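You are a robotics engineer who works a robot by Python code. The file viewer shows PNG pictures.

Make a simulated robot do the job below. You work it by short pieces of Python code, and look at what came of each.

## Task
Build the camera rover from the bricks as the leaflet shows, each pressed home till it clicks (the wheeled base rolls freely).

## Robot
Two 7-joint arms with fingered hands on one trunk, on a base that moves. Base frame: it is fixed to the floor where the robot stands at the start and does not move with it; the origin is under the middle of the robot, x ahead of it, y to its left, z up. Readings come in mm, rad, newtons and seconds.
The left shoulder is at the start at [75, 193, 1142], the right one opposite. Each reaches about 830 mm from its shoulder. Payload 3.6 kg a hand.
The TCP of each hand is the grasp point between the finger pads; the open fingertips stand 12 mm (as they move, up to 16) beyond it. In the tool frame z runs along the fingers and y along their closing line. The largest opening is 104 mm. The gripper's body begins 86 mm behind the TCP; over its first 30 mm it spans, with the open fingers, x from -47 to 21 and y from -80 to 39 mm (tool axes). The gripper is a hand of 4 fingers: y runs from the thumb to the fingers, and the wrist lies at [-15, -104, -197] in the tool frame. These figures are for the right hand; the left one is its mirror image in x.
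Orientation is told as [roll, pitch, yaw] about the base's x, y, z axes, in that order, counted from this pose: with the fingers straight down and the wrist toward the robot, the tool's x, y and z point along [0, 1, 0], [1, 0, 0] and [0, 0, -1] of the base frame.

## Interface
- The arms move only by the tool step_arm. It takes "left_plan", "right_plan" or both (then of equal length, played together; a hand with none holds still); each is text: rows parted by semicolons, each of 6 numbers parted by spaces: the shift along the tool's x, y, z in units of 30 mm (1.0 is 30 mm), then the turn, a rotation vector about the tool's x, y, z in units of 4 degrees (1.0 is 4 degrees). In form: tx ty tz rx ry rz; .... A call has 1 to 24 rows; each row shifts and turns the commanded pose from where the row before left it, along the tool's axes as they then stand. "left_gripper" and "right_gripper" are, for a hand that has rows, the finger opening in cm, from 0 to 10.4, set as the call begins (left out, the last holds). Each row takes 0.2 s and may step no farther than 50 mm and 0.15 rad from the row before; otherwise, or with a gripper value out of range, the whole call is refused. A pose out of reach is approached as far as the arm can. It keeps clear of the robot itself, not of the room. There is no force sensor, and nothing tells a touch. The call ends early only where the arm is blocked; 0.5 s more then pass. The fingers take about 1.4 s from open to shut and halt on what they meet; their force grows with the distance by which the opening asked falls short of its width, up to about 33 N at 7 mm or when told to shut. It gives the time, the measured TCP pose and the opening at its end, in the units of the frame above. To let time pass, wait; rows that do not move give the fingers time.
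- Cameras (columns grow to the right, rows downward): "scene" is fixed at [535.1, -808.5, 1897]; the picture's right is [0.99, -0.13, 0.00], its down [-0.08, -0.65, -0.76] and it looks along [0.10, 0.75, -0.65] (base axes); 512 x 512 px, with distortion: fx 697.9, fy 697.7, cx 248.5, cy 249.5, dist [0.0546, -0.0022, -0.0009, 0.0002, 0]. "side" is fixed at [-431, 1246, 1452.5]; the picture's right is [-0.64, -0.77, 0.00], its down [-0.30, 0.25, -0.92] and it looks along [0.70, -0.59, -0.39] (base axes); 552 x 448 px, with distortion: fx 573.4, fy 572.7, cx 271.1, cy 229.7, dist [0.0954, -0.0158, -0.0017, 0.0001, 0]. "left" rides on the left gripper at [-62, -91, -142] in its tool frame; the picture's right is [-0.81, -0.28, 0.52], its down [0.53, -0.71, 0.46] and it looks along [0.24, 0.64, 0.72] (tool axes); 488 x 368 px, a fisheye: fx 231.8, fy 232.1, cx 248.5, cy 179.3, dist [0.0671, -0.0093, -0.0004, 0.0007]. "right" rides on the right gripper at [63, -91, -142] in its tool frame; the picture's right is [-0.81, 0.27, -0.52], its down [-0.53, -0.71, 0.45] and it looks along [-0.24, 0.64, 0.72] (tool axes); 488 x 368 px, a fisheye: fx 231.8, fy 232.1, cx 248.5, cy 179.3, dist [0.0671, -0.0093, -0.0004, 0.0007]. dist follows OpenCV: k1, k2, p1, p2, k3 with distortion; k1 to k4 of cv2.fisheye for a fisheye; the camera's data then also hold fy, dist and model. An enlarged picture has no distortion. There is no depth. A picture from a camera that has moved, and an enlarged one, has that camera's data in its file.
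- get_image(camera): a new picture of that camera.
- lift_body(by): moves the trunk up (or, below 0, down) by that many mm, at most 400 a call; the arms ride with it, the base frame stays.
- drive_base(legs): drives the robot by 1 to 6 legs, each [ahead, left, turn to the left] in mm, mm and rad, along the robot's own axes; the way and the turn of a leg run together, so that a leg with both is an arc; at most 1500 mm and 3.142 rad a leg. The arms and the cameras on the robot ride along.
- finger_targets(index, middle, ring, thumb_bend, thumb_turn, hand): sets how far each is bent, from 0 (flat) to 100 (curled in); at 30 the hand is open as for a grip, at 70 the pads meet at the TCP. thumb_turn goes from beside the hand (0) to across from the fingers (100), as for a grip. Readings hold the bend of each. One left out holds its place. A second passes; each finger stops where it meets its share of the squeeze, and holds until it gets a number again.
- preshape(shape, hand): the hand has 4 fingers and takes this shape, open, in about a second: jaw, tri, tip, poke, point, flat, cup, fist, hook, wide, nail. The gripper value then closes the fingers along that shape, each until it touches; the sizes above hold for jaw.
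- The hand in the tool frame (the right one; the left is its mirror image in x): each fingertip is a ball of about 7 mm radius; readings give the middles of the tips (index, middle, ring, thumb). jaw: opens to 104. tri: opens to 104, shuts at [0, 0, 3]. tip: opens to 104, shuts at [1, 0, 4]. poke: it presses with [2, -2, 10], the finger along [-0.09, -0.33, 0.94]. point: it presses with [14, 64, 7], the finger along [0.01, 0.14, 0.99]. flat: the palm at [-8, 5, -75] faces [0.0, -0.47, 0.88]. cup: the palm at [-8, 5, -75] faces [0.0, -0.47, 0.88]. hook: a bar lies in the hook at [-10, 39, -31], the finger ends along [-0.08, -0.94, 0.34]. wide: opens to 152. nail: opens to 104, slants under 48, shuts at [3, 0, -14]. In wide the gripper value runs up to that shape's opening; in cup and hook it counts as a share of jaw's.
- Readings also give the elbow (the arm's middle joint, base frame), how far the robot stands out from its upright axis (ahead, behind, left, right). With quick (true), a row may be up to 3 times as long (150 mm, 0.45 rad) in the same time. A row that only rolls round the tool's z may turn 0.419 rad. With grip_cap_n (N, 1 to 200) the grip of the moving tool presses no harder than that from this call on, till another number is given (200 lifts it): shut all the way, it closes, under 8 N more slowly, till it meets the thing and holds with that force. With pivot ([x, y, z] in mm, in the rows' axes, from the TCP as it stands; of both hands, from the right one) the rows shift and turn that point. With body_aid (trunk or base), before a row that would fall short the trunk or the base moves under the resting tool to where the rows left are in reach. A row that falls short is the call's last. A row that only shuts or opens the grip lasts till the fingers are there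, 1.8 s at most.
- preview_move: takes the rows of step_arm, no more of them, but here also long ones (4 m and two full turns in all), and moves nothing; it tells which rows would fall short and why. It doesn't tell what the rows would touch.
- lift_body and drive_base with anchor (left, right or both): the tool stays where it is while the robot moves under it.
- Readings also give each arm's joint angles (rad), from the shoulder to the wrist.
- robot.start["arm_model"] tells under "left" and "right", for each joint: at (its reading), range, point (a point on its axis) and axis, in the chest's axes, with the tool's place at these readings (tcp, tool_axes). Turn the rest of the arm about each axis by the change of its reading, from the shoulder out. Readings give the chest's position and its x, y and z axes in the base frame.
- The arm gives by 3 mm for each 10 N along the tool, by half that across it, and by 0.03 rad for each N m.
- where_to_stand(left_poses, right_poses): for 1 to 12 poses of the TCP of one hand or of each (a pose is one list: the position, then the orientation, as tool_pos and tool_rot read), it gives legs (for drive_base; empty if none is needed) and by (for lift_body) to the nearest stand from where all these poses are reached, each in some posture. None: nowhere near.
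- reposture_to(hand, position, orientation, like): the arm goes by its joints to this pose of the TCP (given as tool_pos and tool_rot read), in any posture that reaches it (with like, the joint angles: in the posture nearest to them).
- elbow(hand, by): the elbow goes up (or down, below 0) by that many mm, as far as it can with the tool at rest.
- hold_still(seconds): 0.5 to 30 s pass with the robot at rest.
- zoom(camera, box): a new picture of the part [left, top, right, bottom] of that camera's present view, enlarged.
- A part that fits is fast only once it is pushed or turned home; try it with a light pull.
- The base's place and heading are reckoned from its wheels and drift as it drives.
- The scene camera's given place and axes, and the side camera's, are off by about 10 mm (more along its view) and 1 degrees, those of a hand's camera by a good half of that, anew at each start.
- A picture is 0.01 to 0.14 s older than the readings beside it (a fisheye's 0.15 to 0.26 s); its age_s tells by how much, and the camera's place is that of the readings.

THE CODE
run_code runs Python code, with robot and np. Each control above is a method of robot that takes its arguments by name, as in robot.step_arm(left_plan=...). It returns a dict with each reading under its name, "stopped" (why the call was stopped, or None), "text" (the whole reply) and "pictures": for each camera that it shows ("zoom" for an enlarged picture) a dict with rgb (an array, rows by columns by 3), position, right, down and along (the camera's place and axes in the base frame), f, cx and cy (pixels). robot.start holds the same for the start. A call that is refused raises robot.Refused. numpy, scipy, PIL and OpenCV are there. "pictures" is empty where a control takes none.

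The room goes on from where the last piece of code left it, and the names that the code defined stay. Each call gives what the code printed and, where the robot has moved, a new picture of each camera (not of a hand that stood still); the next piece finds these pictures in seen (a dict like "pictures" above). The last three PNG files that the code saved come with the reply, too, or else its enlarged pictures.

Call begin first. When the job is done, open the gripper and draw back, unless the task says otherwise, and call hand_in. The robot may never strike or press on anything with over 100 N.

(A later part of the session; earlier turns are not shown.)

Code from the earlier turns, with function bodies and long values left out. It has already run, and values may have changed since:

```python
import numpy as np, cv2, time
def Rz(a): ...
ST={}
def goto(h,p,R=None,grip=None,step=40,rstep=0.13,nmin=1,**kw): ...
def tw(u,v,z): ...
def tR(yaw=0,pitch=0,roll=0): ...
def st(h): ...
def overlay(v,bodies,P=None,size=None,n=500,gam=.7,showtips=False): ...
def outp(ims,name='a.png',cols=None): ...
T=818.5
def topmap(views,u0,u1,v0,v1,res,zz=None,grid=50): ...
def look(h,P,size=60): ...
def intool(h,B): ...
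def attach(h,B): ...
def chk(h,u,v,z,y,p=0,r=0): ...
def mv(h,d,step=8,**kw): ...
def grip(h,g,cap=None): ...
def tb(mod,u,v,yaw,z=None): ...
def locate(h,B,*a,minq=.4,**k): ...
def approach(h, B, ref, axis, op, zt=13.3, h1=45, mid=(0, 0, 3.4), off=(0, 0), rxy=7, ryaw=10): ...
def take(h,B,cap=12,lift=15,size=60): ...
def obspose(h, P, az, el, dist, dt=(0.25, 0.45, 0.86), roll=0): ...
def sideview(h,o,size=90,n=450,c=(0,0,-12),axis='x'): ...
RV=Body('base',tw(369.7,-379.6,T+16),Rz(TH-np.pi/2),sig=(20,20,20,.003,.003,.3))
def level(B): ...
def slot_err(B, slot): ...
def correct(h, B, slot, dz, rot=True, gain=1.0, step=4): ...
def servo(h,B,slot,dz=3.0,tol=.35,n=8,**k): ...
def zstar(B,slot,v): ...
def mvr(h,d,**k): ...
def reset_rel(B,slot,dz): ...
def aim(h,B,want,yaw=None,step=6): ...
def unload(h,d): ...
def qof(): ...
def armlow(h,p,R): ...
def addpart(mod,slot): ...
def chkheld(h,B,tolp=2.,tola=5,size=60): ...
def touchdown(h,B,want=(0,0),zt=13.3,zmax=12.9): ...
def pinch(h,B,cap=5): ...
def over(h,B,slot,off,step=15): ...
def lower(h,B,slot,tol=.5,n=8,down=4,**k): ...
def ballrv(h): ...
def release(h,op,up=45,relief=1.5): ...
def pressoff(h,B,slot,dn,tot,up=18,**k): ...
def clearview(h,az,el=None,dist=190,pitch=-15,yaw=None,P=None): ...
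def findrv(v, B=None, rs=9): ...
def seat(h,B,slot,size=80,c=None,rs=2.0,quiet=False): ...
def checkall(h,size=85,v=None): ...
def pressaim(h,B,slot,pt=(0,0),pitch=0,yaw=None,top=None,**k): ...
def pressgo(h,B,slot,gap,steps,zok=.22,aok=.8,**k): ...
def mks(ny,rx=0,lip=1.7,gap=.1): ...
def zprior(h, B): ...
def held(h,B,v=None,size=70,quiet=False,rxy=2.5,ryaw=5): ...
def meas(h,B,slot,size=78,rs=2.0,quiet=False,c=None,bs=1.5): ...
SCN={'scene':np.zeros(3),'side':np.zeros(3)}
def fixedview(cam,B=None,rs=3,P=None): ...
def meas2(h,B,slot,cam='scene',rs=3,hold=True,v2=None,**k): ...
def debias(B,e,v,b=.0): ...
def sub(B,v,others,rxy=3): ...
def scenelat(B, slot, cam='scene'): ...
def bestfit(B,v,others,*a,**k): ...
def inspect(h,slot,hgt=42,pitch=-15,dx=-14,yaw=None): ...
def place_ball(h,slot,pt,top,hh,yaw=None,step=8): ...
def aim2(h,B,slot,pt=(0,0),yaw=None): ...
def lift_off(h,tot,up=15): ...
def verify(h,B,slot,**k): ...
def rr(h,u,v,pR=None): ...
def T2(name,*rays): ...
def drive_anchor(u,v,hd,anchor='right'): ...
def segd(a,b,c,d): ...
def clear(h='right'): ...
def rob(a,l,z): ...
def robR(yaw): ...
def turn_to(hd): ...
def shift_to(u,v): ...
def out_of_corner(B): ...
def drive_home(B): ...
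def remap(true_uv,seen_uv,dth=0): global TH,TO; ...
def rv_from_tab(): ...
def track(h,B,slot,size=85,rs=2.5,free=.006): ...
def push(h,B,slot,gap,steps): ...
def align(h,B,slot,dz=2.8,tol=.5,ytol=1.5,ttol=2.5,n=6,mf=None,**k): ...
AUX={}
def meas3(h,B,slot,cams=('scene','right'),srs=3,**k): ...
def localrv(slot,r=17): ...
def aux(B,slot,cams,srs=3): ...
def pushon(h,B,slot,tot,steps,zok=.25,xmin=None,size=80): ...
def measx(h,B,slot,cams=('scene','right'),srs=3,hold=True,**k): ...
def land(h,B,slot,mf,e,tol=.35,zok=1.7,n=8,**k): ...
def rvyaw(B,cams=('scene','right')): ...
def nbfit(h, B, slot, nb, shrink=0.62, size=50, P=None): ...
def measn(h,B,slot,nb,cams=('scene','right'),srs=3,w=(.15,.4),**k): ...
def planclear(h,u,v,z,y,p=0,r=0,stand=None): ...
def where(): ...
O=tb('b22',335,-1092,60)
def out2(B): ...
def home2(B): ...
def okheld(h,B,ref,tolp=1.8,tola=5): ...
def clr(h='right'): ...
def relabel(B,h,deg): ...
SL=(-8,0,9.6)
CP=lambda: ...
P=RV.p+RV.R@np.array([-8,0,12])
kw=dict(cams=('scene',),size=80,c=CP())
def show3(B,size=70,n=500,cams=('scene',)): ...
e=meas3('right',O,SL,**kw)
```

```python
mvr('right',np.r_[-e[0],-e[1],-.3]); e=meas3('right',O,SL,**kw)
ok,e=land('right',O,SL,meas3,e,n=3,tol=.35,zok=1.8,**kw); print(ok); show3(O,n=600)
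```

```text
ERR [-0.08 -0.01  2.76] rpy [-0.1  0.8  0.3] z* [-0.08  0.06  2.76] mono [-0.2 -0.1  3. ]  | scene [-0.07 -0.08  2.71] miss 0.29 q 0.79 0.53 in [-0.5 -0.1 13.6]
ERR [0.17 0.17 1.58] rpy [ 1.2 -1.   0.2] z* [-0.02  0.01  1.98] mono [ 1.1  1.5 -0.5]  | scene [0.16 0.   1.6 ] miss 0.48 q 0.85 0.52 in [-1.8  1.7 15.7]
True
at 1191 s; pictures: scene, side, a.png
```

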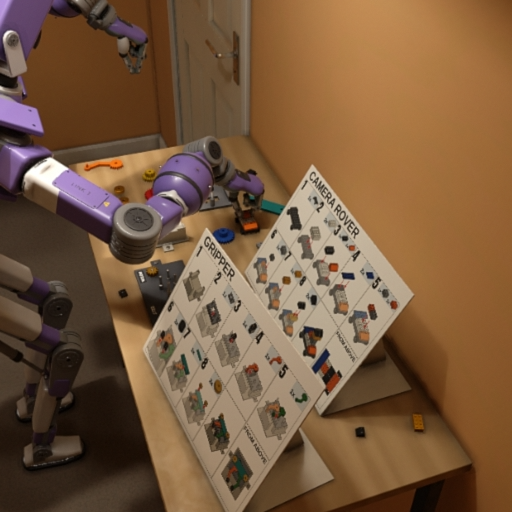

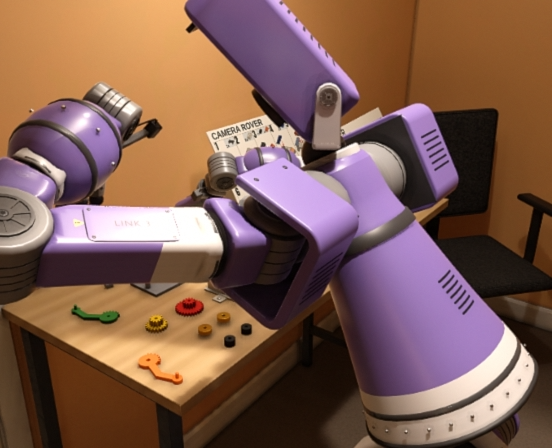

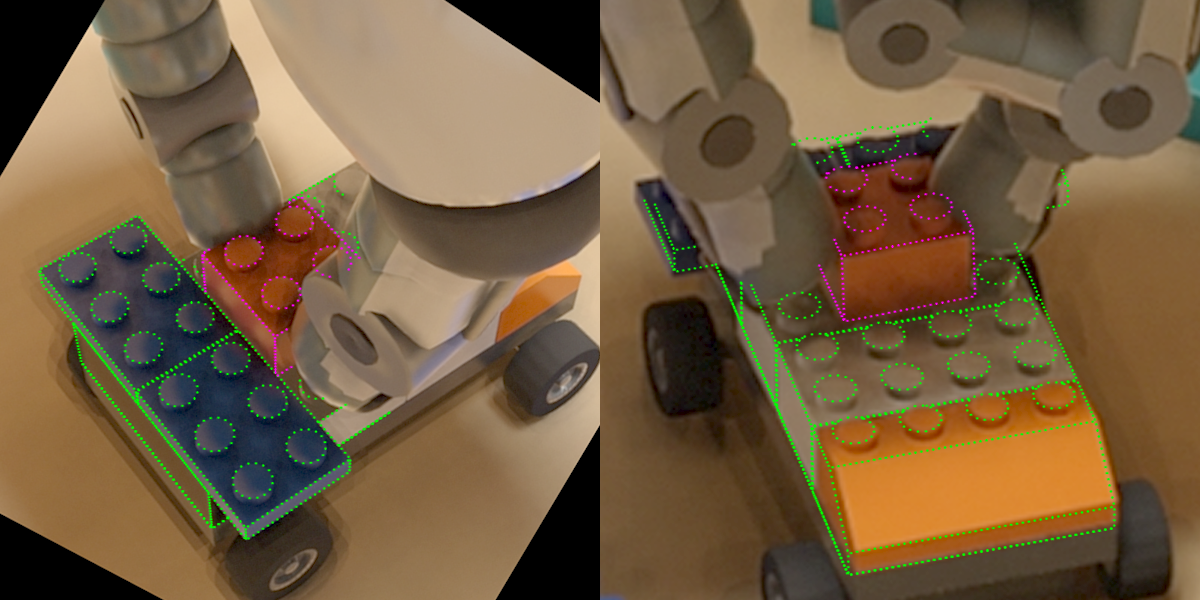

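```python
grip('right',26); mv('right',(0,0,10),step=2.5); mv('right',(0,0,22),step=8)
z,e,qs=seat('right',O,SL,size=80,c=CP(),rs=4); x,txt=aux(O,SL,('scene',)); print(x,txt); show3(O,n=600)
```

```text
opening 25.3 tips [0.0, 20.0, 4.1] [-0.6, -21.4, 2.6]
z* [ 0.01 -0.01  1.45] rpy [-0.1 -0.3  0. ] q 0.81 0.88 RV [ 366.1 -399.1  833.6] -92.4 intool [-1.  -0.2 46.7]
[-0.06 -0.04  1.69]  | scene [-0.08 -0.01  1.77] miss 0.24 q 0.72 0.50
at 1196 s; pictures: scene, right, side, a.png
```

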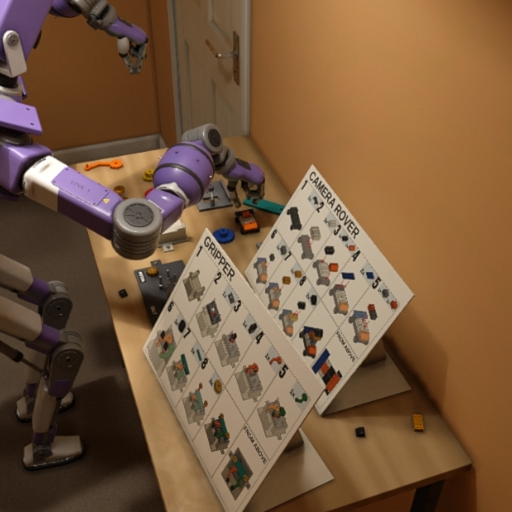

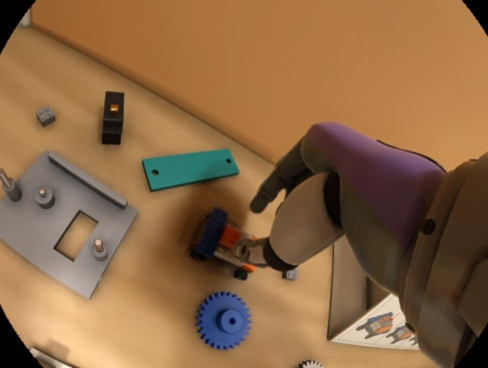

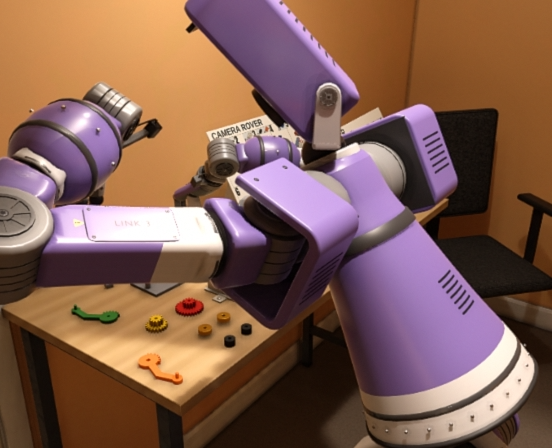

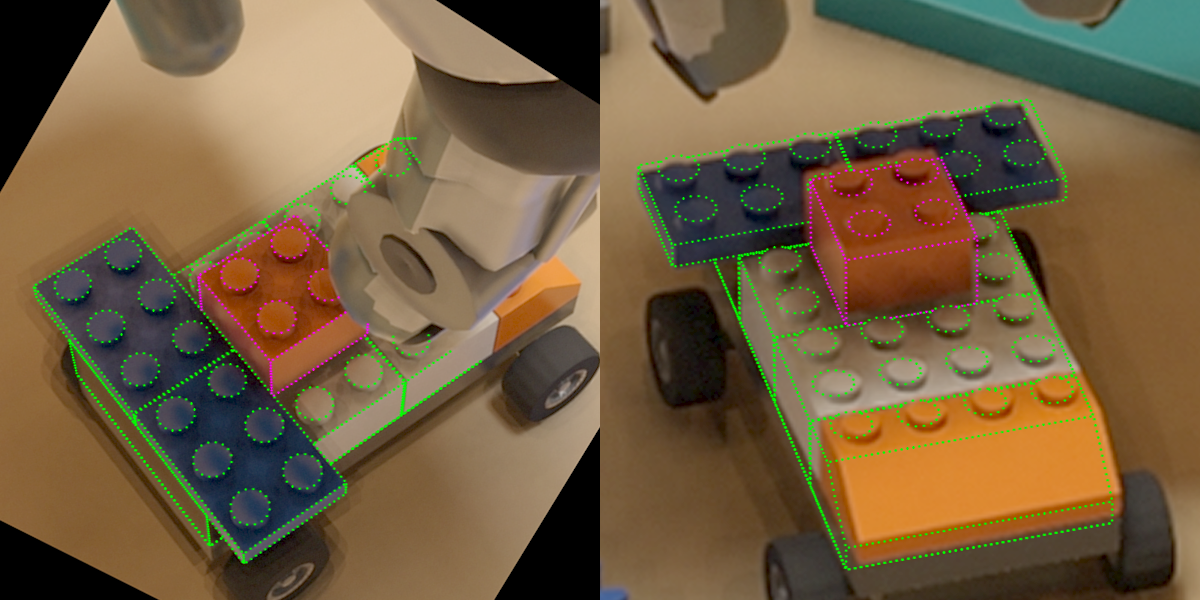

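```python
grip('right',0,5)
z,e,qs=seat('right',O,SL,size=80,c=CP())
gap=aim2('right',O,SL,(0,2.5)); print(gap,ST['right_fingertips'])
v2=fixedview('scene',O,3)
outp([overlay(LV,[RV,O],n=600,gam=.55,showtips=True),v2.virt(O.p+[0,0,10],50,600,.55).rgb])
```

```text
opening 0.1 tips [0.4, 5.7, 3.8] [-0.7, -5.7, 3.3]
z* [ 0.03 -0.03  1.44] rpy [-0.  -0.4  0.1] q 0.84 0.87 RV [ 365.9 -399.   833.9] -92.4 intool [-0.8 -0.3 46.2]
ball [ 0.23  2.37 11.83] q 0.85
2.5306753273000417 [[0.4, 5.7, 3.8], [-9.0, -2.5, -56.7], [-25.5, -4.8, -63.7], [-0.7, -5.7, 3.3]]
at 1200 s; pictures: scene, right, side, a.png
```

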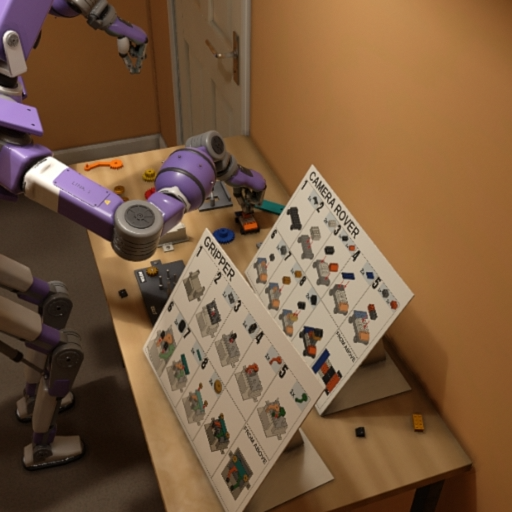

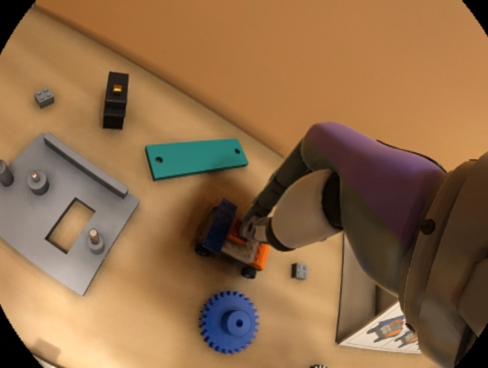

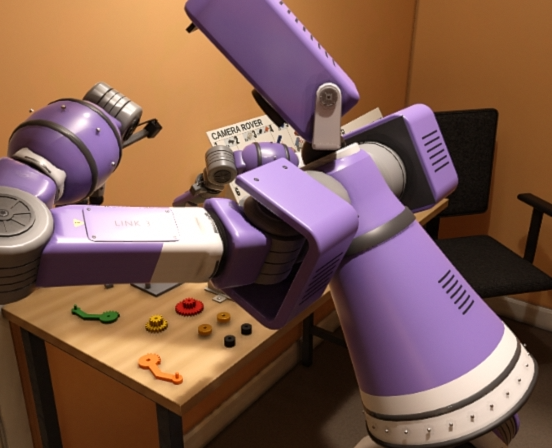

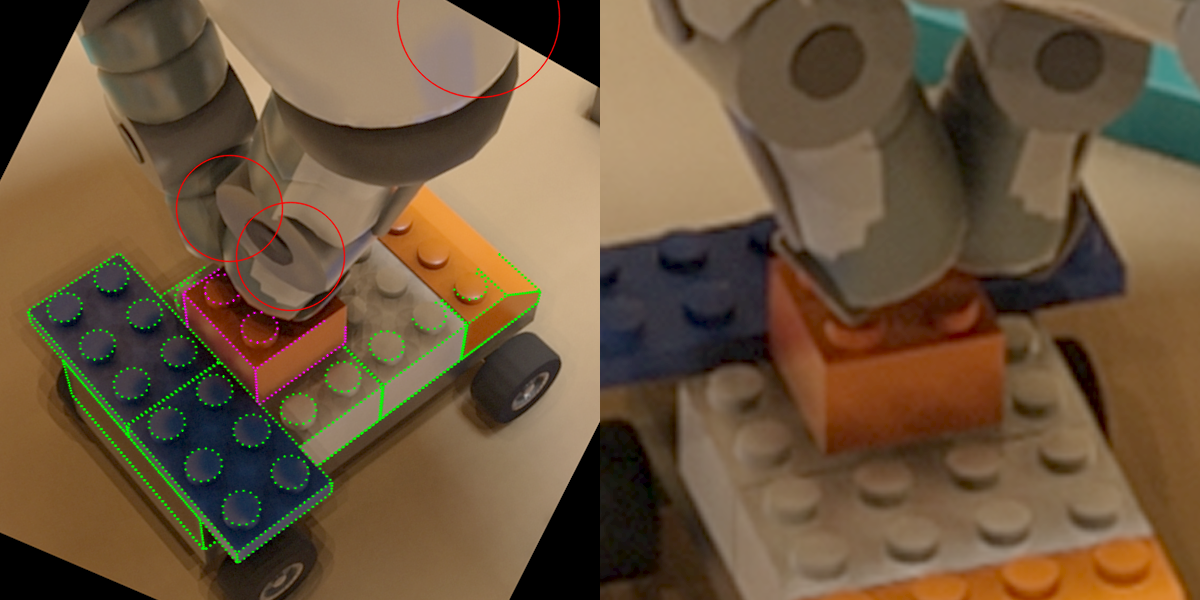

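```python
mvr('right',(0,-3.7,0)); track('right',O,SL); b=ballrv('right'); print(b-SL,ST['right_fingertips'])
v2=fixedview('scene',O,3)
outp([overlay(LV,[RV,O],n=600,gam=.55,showtips=True),overlay(v2,[O],P=O.p+[0,0,10],size=50,n=600,gam=.55)])
```

```text
[-0.29 -1.27 23.29] [[0.4, 5.7, 3.8], [-9.0, -2.5, -56.7], [-25.5, -4.8, -63.7], [-0.7, -5.7, 3.3]]
at 1201 s; pictures: scene, right, side, a.png
```

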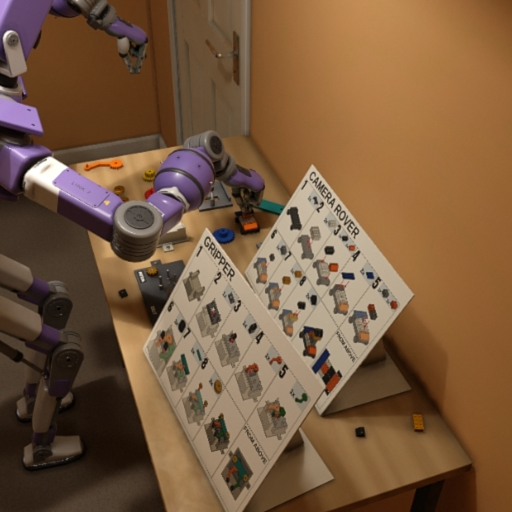

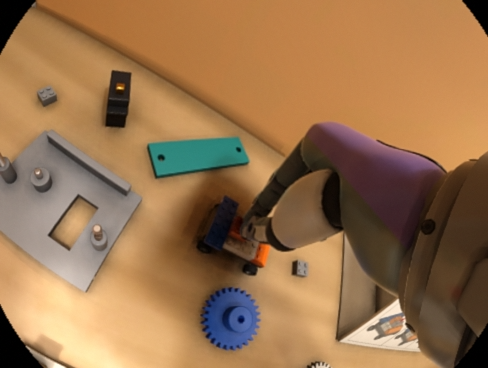

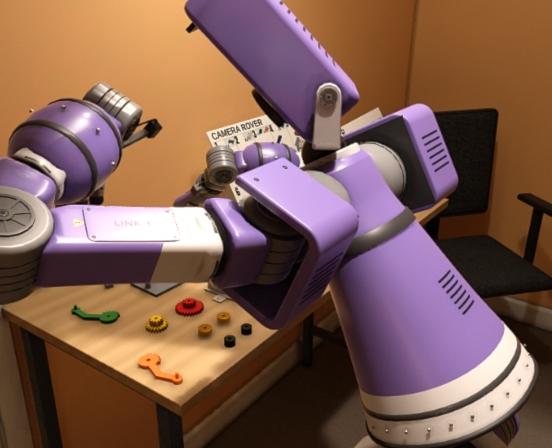

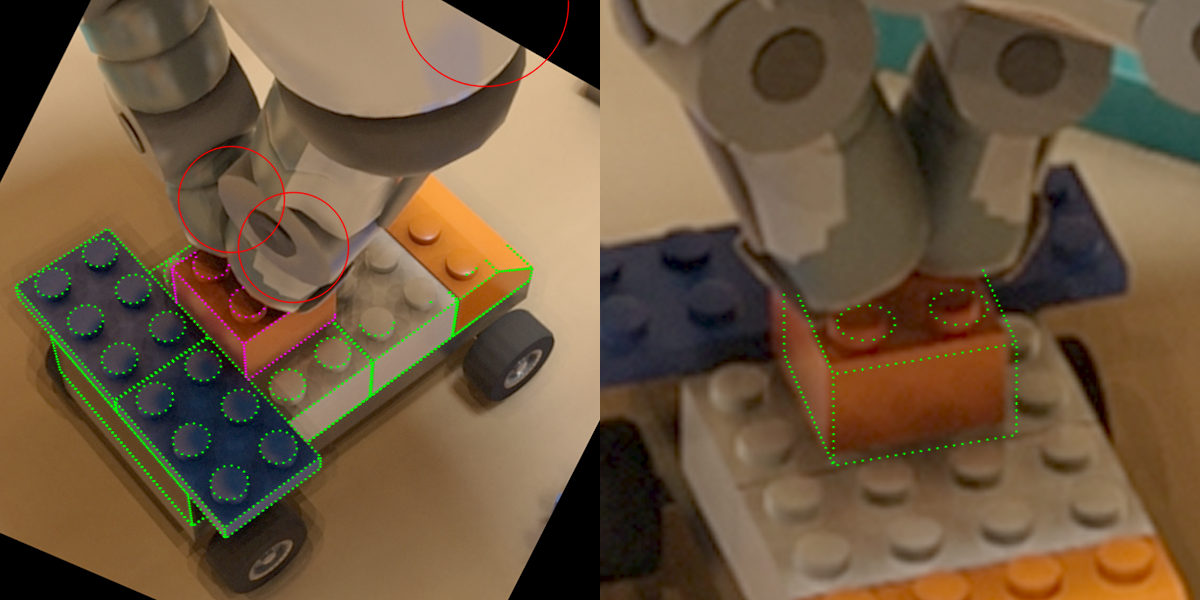

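```python
mvr('right',(0,-.9,0)); track('right',O,SL); b=ballrv('right'); print(b-SL)
gap=b[2]-(9.6+9.6+1.45)-9.3
mv('right',(0,0,-gap),step=2)
tot=pushon('right',O,SL,0,[2,3,3,2,2],zok=-5)
v2=fixedview('scene',O,3)
outp([overlay(LV,[RV,O],n=600,gam=.55),v2.virt(O.p+[0,0,10],50,600,.55).rgb])
```

```text
[ 0.53 -2.4  23.19]
2 ball [ 0.5 -1.8 20.8] q 0.83 tilt 0.1 [0.9, 6.5, 5.0] [-0.1, -4.5, 2.7]
z* [ 0.24 -0.17  2.02] rpy [-1.7 -1.7 -0.5] q 0.84 0.84 RV [ 367.  -400.   833.5] -92.4 intool [ 1.8  0.8 20.5]
5 ball [ 0.6 -1.7 20.2] q 0.82 tilt 0.1 [0.9, 6.5, 5.0] [-0.1, -4.5, 2.7]
z* [ 0.37 -0.26  2.17] rpy [-4.3 -1.7 -1. ] q 0.83 0.81 RV [ 366.3 -398.8  834. ] -92.5 intool [ 3.  -1.3 16.4]
8 ball [ 0.3 -1.5 19.6] q 0.80 tilt 0.0 [0.9, 6.5, 5.0] [-0.1, -4.5, 2.7]
z* [ 0.55 -0.39  2.3 ] rpy [-2.4 -4.  -0.7] q 0.84 0.73 RV [ 366.7 -399.4  833.9] -92.5 intool [ 3.2 -2.6 14.1]
10 ball [-0.  -1.5 19. ] q 0.81 tilt 0.1 [0.9, 6.5, 5.0] [-0.6, -4.0, 3.8]
z* [ 0.62 -0.44  1.94] rpy [ 0.5 -4.7 -0.4] q 0.84 0.74 RV [ 366.6 -399.1  833.8] -92.6 intool [ 2.4 -2.1 14.8]
12 ball [-0.1 -1.3 18.7] q 0.82 tilt 0.2 [0.9, 6.5, 5.0] [-0.3, -4.6, 3.3]
z* [ 0.62 -0.44  1.88] rpy [ 0.5 -4.7 -0.3] q 0.85 0.74 RV [ 366.2 -399.1  834.5] -92.6 intool [ 2.  -1.8 15.4]
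at 1210 s; pictures: scene, right, side, a.png
```

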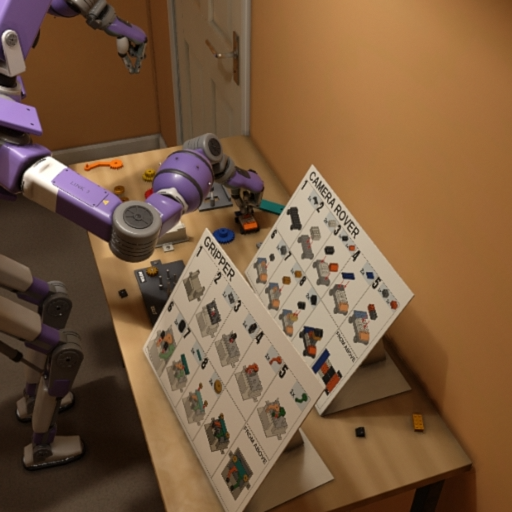

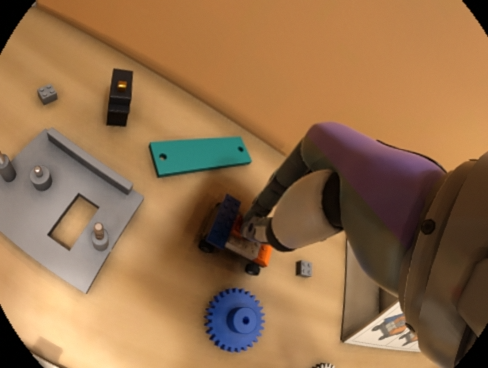

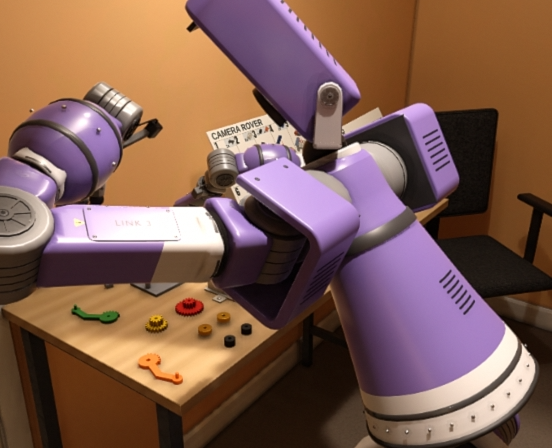

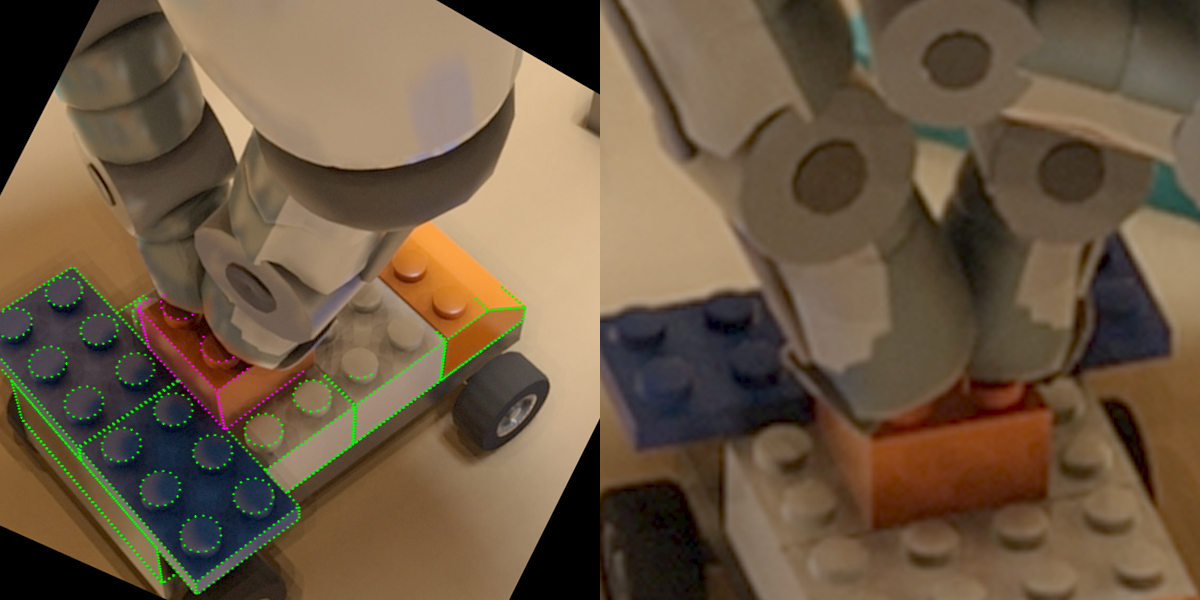

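```python
mv('right',(0,0,-2),step=1.5); tot+=2; track('right',O,SL); print(ballrv('right')-SL)
lift_off('right',tot)
def insp2(h,slot,hgt=35,dx=None,pitch=-15):
    dx=(14 if h=='right' else -14) if dx is None else dx
    inspect(h,slot,hgt=hgt,dx=dx,pitch=pitch)
insp2('right',SL); clr(); reset_rel(O,SL,.3); z,e,qs=seat('right',O,SL,rs=5); x,txt=aux(O,SL,('scene',)); print(x,txt)
outp([overlay(LV,[RV,O],n=600,gam=.55),LV.virt(O.p,40,600,.5).rgb,AUX['scene'].virt(O.p,50,600,.55).rgb])
```

```text
[-0.13 -1.5  18.93]
  clear: upper 126 fore 126 hand 152 cam 261 | elbow [  31. -632. 1038.] wrist [ 221. -415. 1052.]
z* [ 0.02 -0.01 -0.18] rpy [-0.9  0.1  0.1] q 0.80 0.83 RV [ 366.6 -400.5  835. ] -92.5 intool [ 11.6 -18.4  40.2]
[-0.09 -0.23  0.13]  | scene [-0.09 -0.23  0.14] miss 0.01 q 0.71 0.49
at 1220 s; pictures: scene, right, side, a.png
```

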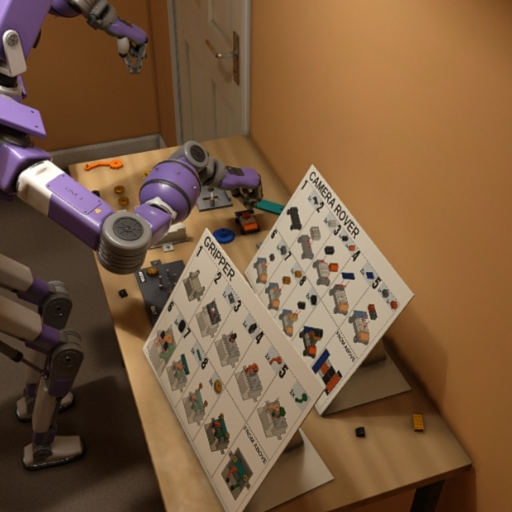

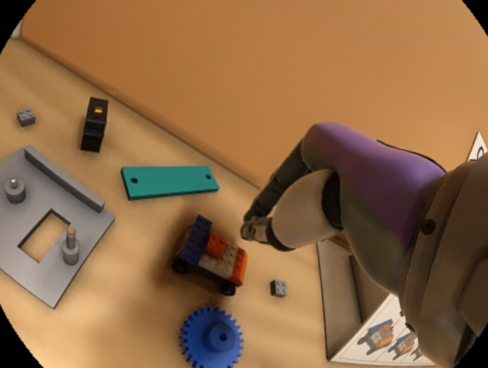

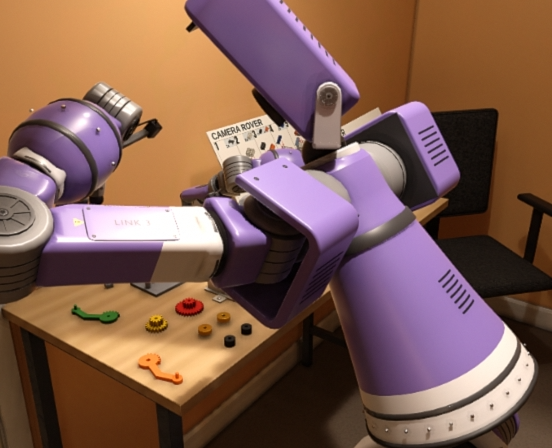

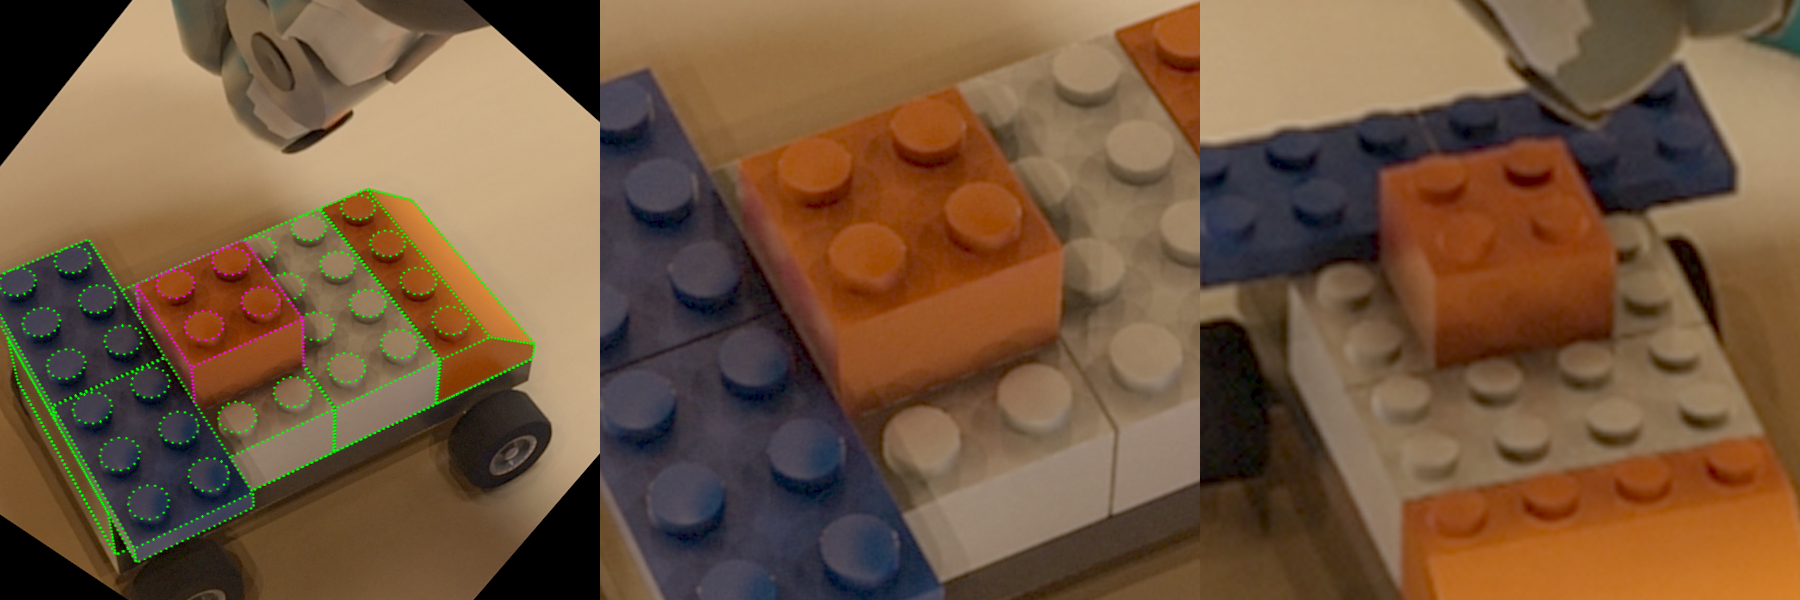

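```python
addpart('b22',SL)
G2=tb('b22',370,-487,4); v=locate('right',G2,rxy=9,ryaw=12.5); print(G2.desc())
vs=[look('right',tw(400,-520,T),170)]
outp([topmap(vs,260,520,-640,-420,.4,grid=20)])
planclear('right',370,-487,T+12,4); planclear('right',370,-487,T+12,4,stand=(-222,-130,0)); planclear('left',370,-487,T+12,4,stand=(-205,-300,0))
```

```text
fit: ['r/0: 214 of 244']
tab [ 369.71 -485.68  819.04] yaw 8.34 pitch 0.01 roll -0.03
(370, -487, 830.5, 4, 0, 0) None err 0.0 q4 1.68 marg 0.84 upper 133 fore 114 hand 65 cam 159 elb [  15. -649. 1053.] wr [ 267. -509. 1028.]
(370, -487, 830.5, 4, 0, 0) (-222, -130, 0) err 0.0 q4 1.55 marg 0.97 upper 188 fore 133 hand 65 cam 159 elb [  -8. -591. 1067.] wr [ 267. -509. 1028.]
(370, -487, 830.5, 4, 0, 0) (-205, -300, 0) err 0.0 q4 0.99 marg 0.13 upper 423 fore 149 hand 75 cam 84 elb [ 156. -218. 1087.] wr [ 265. -479. 1028.]
at 1220 s; pictures: a.png
```

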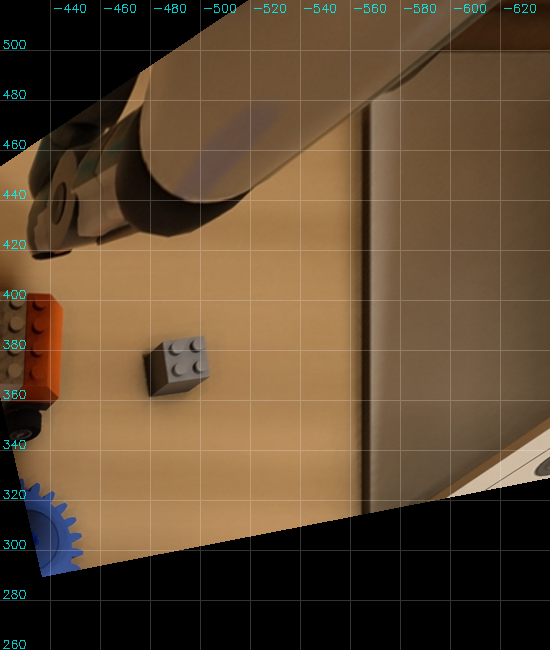

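```python
goto('right',tw(368,-455,915),tR(8),step=15,grip=28)
v=approach('right',G2,8,'x',28,h1=45,rxy=4,ryaw=5); clr(); st('right')
outp([overlay(v,[G2],n=500,showtips=True)])
```

```text
fit: ['r/0: 158 of 230']
tab [ 370.14 -485.35  816.5 ] yaw 7.99 pitch -0.03 roll -0.03
 fit: ['r/0: 161 of 217']
tab [ 369.95 -484.46  817.93] yaw 7.82 pitch -0.04 roll -0.01 [-0.5  -0.41 23.37]
  clear: upper 132 fore 111 hand 62 cam 164 | elbow [  16. -651. 1057.] wrist [ 272. -517. 1039.]
right tab [ 370.79 -485.91  842.3 ] ypr [7.9  0.29 0.11] open 27.4 elb [  15.03 -650.92 1056.1 ] q [1.546, 1.035, -1.148, 1.663, 0.984, -0.967, 0.545]
at 1224 s; pictures: scene, right, side, a.png
```

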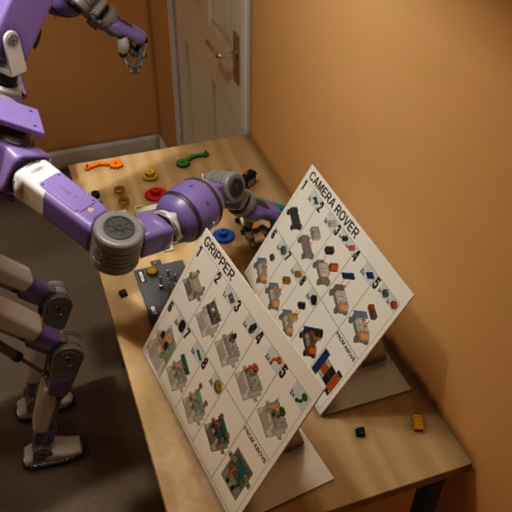

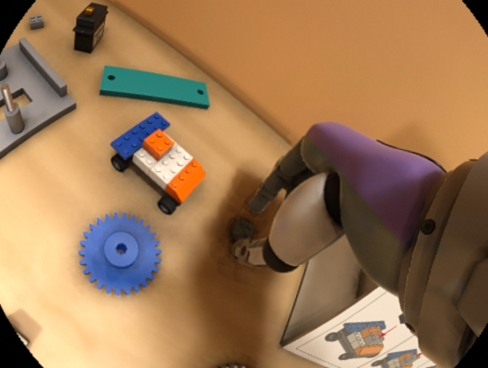

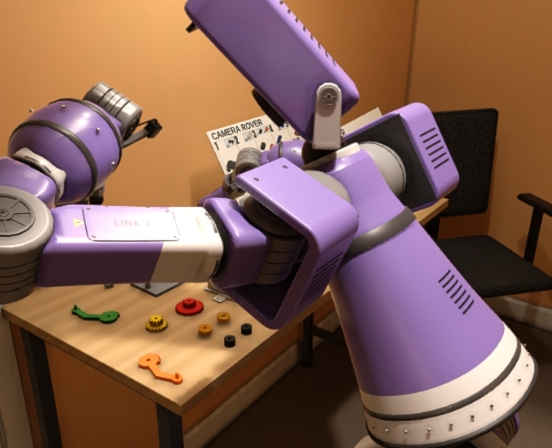

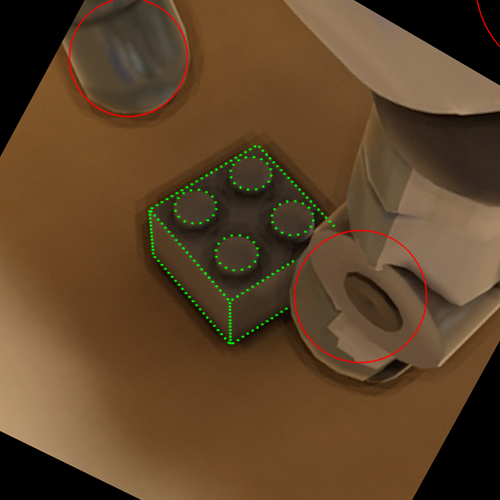

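```python
v=touchdown('right',G2,(0,0),zt=14.3,zmax=13.6); print(ST['right_fingertips'])
im1=overlay(v,[G2],n=500,showtips=True)
v=pinch('right',G2); mv('right',(0,0,8),step=3); v=chkheld('right',G2); G2.ref=intool('right',G2)
outp([im1,overlay(v,[G2],n=500,showtips=True)])
```

```text
intool [-0.26 -0.53 15.26]
 intool [ 0.32  0.93 14.18]
 intool [-0.27 -0.5  15.38]
 down [-0.42 -0.05 14.15]
 down [-0.36  0.28 13.84]
 down [-0.19  0.15 13.38]
[[0.1, 20.7, 4.3], [-9.3, -3.6, -48.3], [-25.2, -7.3, -55.9], [-0.2, -21.6, 3.6]]
 opening 10.6 tips [0.1, 13.0, 5.5] [-0.2, -13.6, 3.6]
 held tab [ 371.79 -485.59  816.92] yaw 8.83 pitch 0.73 roll 0.11 [-0.85  1.81 15.08] lat 0.6 10.6 q 0.69
 held tab [ 370.53 -484.88  820.89] yaw 8.55 pitch 1.65 roll 0.47 [-0.52  1.27 14.5 ] lat 0.2 10.3 q 0.71
 held tab [ 371.61 -484.58  827.45] yaw 8.61 pitch 1.47 roll 0.44 [-0.57  1.37 14.64] lat 0.0 10.3 q 0.79
at 1236 s; pictures: scene, right, side, a.png
```

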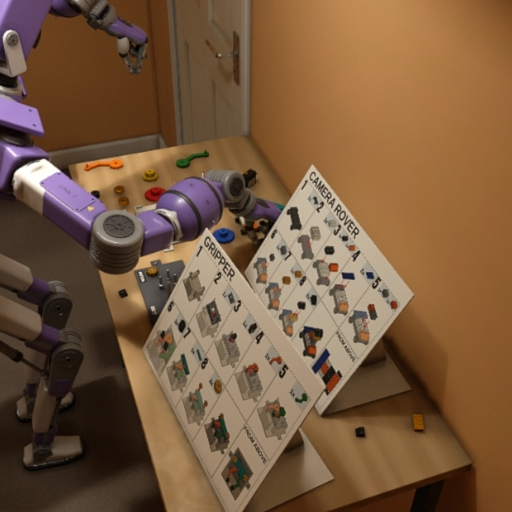

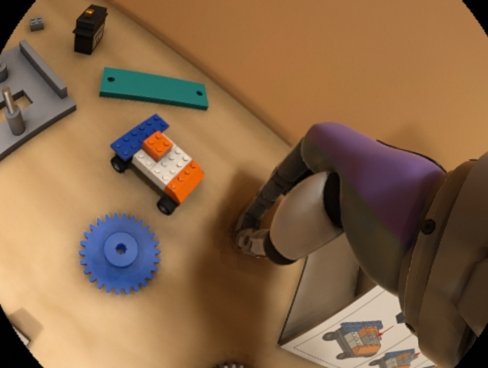

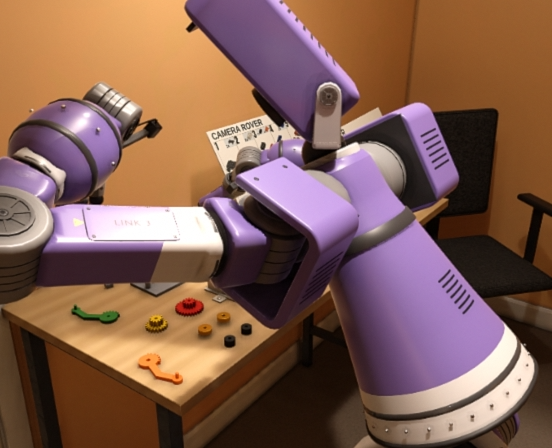

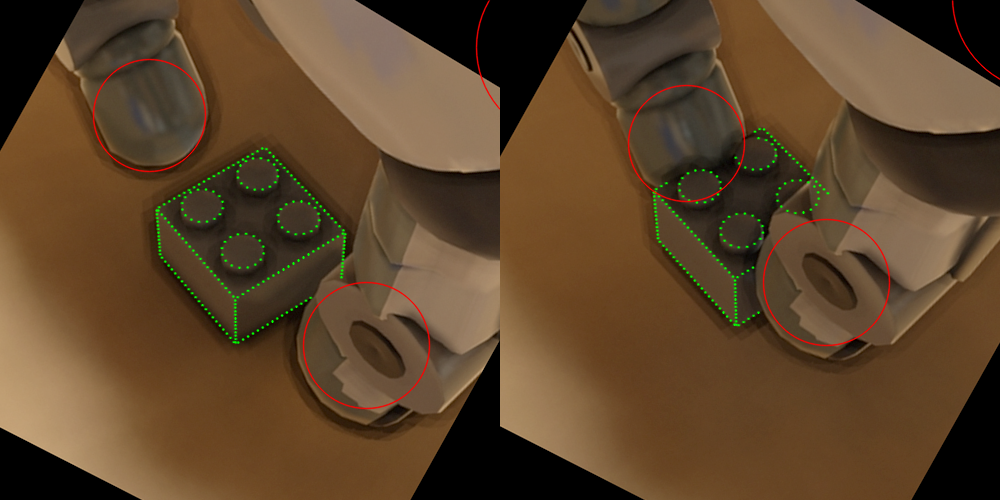

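```python
relabel(G2,'right',-90); SL=(8,0,9.6)
mv('right',(0,10,45),step=12); over('right',G2,SL,(2.5,0,35),step=15); over('right',G2,SL,(2.5,0,16),step=10); clr()
CP=lambda: RV.p+RV.R@np.array([-3,0,14]); kw=dict(cams=('scene',),size=85,c=CP())
e=meas('right',G2,SL,size=90,c=CP(),rs=4); e=meas3('right',G2,SL,**kw); show3(G2,n=600)
```

```text
clear: upper 125 fore 125 hand 147 cam 250 | elbow [  49. -622. 1054.] wrist [ 255. -419. 1071.]
err [ 1.66 -1.39 16.25] rpy [-0.5  0.4 -0.2] z* [ 1.73 -1.28 16.08] q 0.83 0.81 RV [ 366.2 -400.6  834. ] -92.4 intool [-0.4  1.2 14.4] 10.3
ERR [ 1.2  -1.94 17.3 ] rpy [-0.6  0.4 -0.1] z* [ 1.75 -1.29 16.07] mono [ 1.5 -1.6 16.6]  | scene [ 1.18 -1.88 17.37] miss 0.33 q 0.73 0.60 in [-0.3  0.9 14. ]
at 1241 s; pictures: scene, right, side, a.png
```

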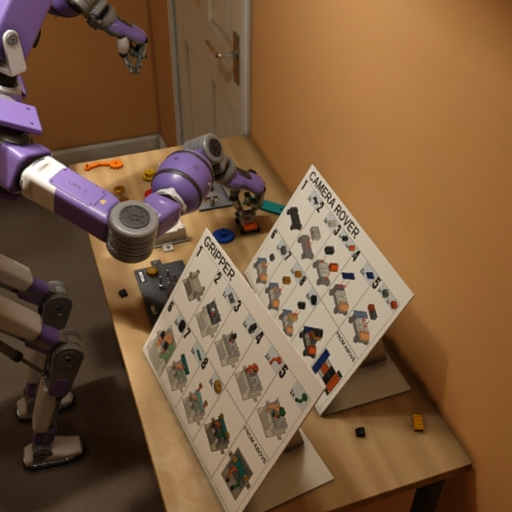

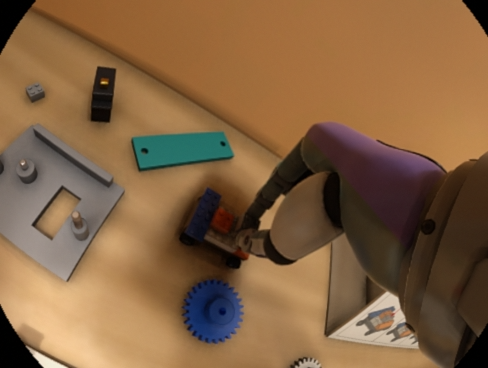

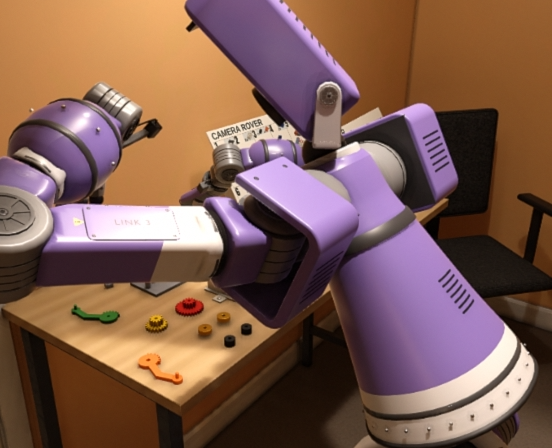

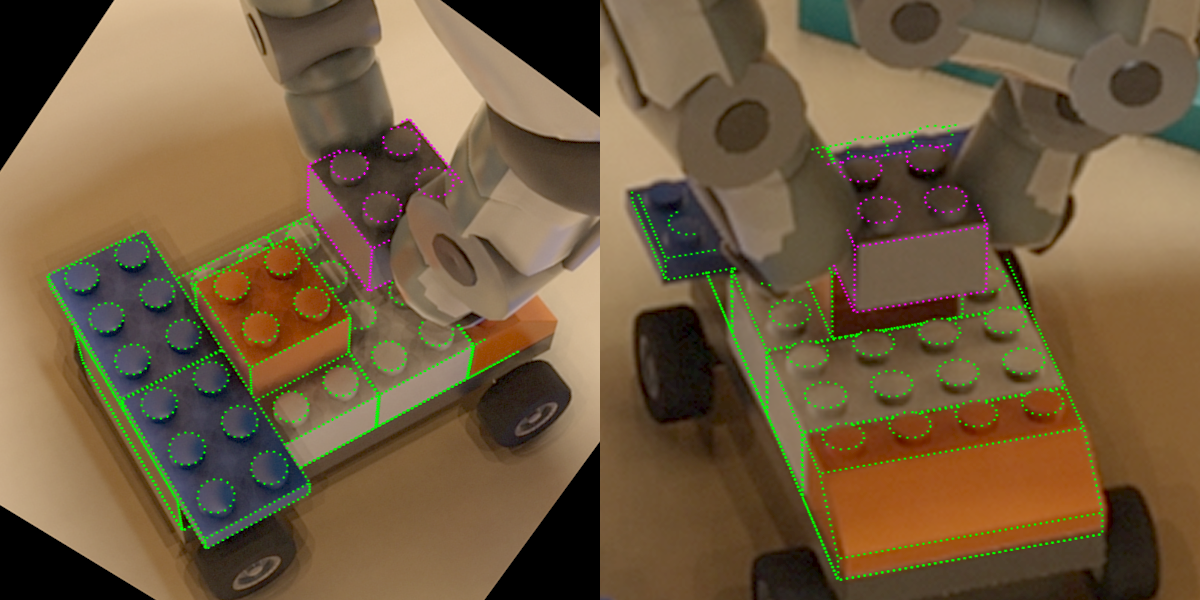

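```python
mvr('right',np.r_[2.0-e[0],-e[1],12.5-e[2]],step=4); e=meas3('right',G2,SL,**kw)
assert e[0]>.6
mvr('right',np.r_[1.6-e[0],-e[1],3.0-e[2]],step=3); e=meas3('right',G2,SL,**kw)
assert abs(e[3:]).max()<2.5
mvr('right',np.r_[-e[0],-e[1],min(0,2.6-e[2])]); e=meas3('right',G2,SL,**kw)
ok,e=land('right',G2,SL,meas3,e,n=3,tol=.35,zok=1.9,**kw); print(ok); show3(G2,n=600)
```

```text
ERR [ 2.4   0.4  12.68] rpy [-0.7  0.2 -0.2] z* [ 1.36 -1.01 14.95] mono [ 2.8  1.  11.7]  | scene [ 2.38  0.39 12.73] miss 0.06 q 0.70 0.65 in [-0.4  1.2 14.3]
ERR [1.37 0.07 3.23] rpy [-0.8 -0.1 -0.3] z* [ 0.87 -0.64  4.34] mono [1.6 0.3 2.8]  | scene [1.37 0.08 3.26] miss 0.11 q 0.70 0.54 in [-0.2  0.8 13.8]
ERR [ 0.16 -0.65  2.23] rpy [-0.5 -0.8 -0.3] z* [ 0.38 -0.29  1.74] mono [ 0.2 -0.5  2.1]  | scene [ 0.17 -0.71  2.2 ] miss 0.25 q 0.73 0.59 in [-0.1  0.7 13.5]
ERR [0.78 0.58 2.32] rpy [-1.1 -1.8  3.1] z* [ 0.2  -0.15  3.6 ] mono [0.7 0.6 2.4]  | scene [0.79 0.55 2.3 ] miss 0.15 q 0.71 0.54 in [-0.9  0.4 13.2]
ERR [ 0.3  -0.31  2.1 ] rpy [-0.6 -1.3  0.8] z* [ 0.34 -0.25  2.02] mono [ 0.4 -0.2  1.9]  | scene [ 0.3  -0.33  2.1 ] miss 0.05 q 0.69 0.57 in [-0.5  0.8 13.8]
ERR [ 0.32 -0.28  2.13] rpy [-0.9 -1.4  0.5] z* [ 0.35 -0.26  2.05] mono [ 0.4 -0.1  1.9]  | scene [ 0.31 -0.26  2.15] miss 0.09 q 0.69 0.55 in [-0.5  0.8 13.8]
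False
at 1247 s; pictures: scene, right, side, a.png
```

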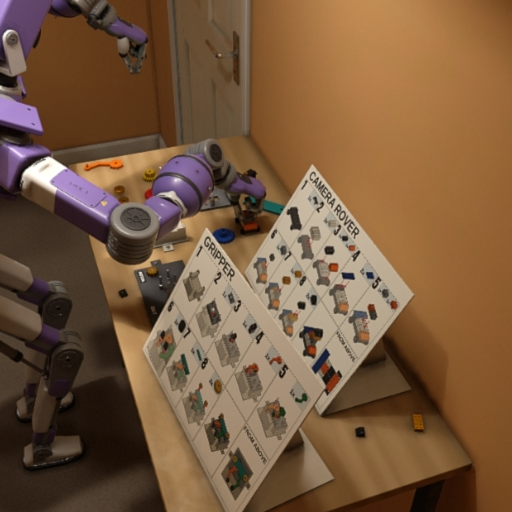

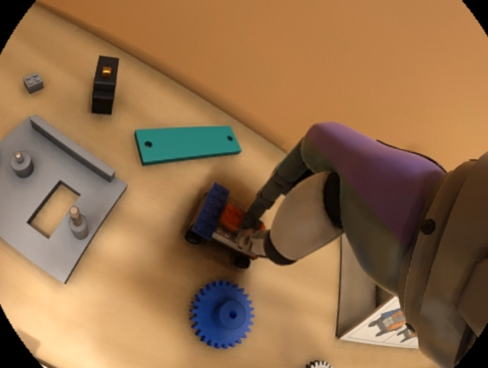

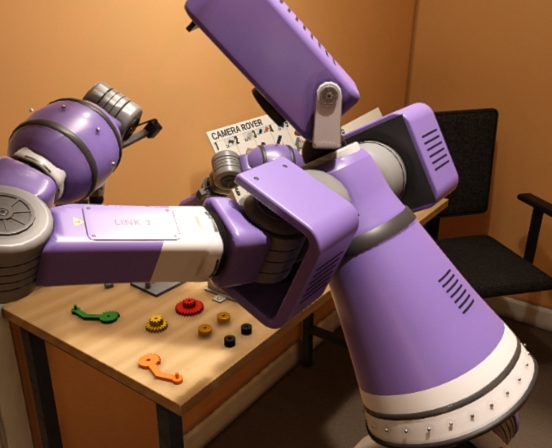

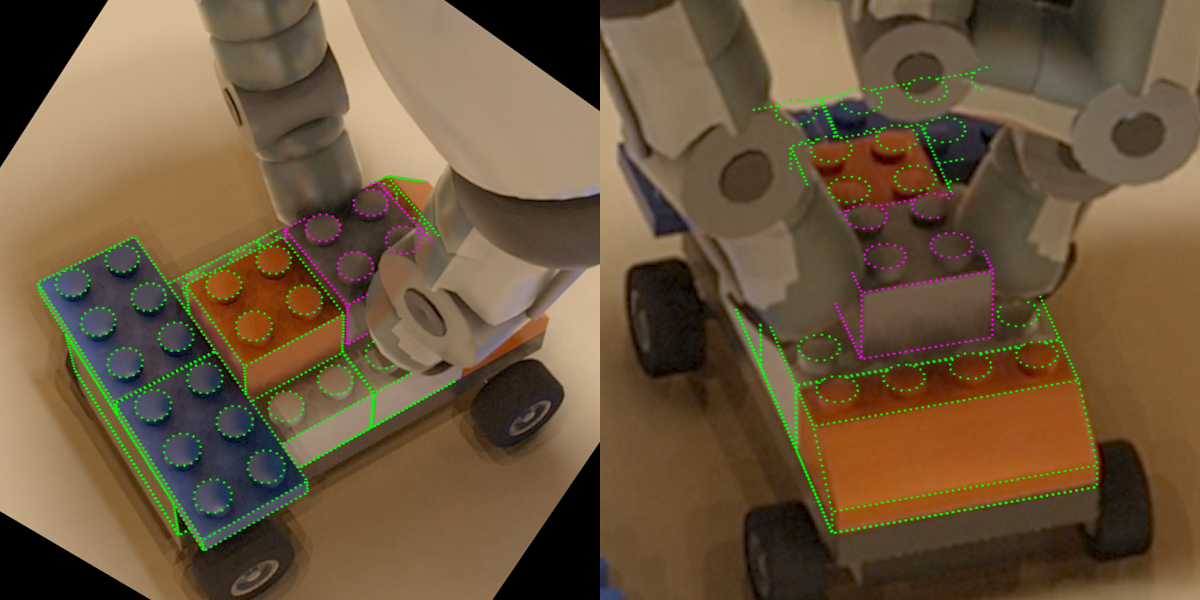

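```python
mv('right',(0,0,1.0)); e=meas3('right',G2,SL,**kw)
grip('right',26); mv('right',(0,0,10),step=2.5); mv('right',(0,0,22),step=8)
z,e,qs=seat('right',G2,SL,size=85,c=CP(),rs=4); x,txt=aux(G2,SL,('scene',)); print(x,txt); show3(G2,n=600)
```

```text
ERR [ 0.34 -0.34  3.19] rpy [-1.  -1.9  0.2] z* [ 0.38 -0.28  3.11] mono [ 0.5 -0.1  2.9]  | scene [ 0.34 -0.35  3.2 ] miss 0.04 q 0.70 0.59 in [-0.6  0.7 13.7]
 opening 26.1 tips [-0.3, 20.5, 3.9] [0.4, -20.9, 3.0]
z* [ 0.21 -0.16  1.73] rpy [-0.5 -1.6 -0.3] q 0.83 0.88 RV [ 366.1 -400.   833.7] -92.4 intool [-0.7  1.3 47.5]
[0.39 0.16 1.27]  | scene [0.37 0.19 1.36] miss 0.27 q 0.73 0.52
at 1254 s; pictures: scene, right, side, a.png
```

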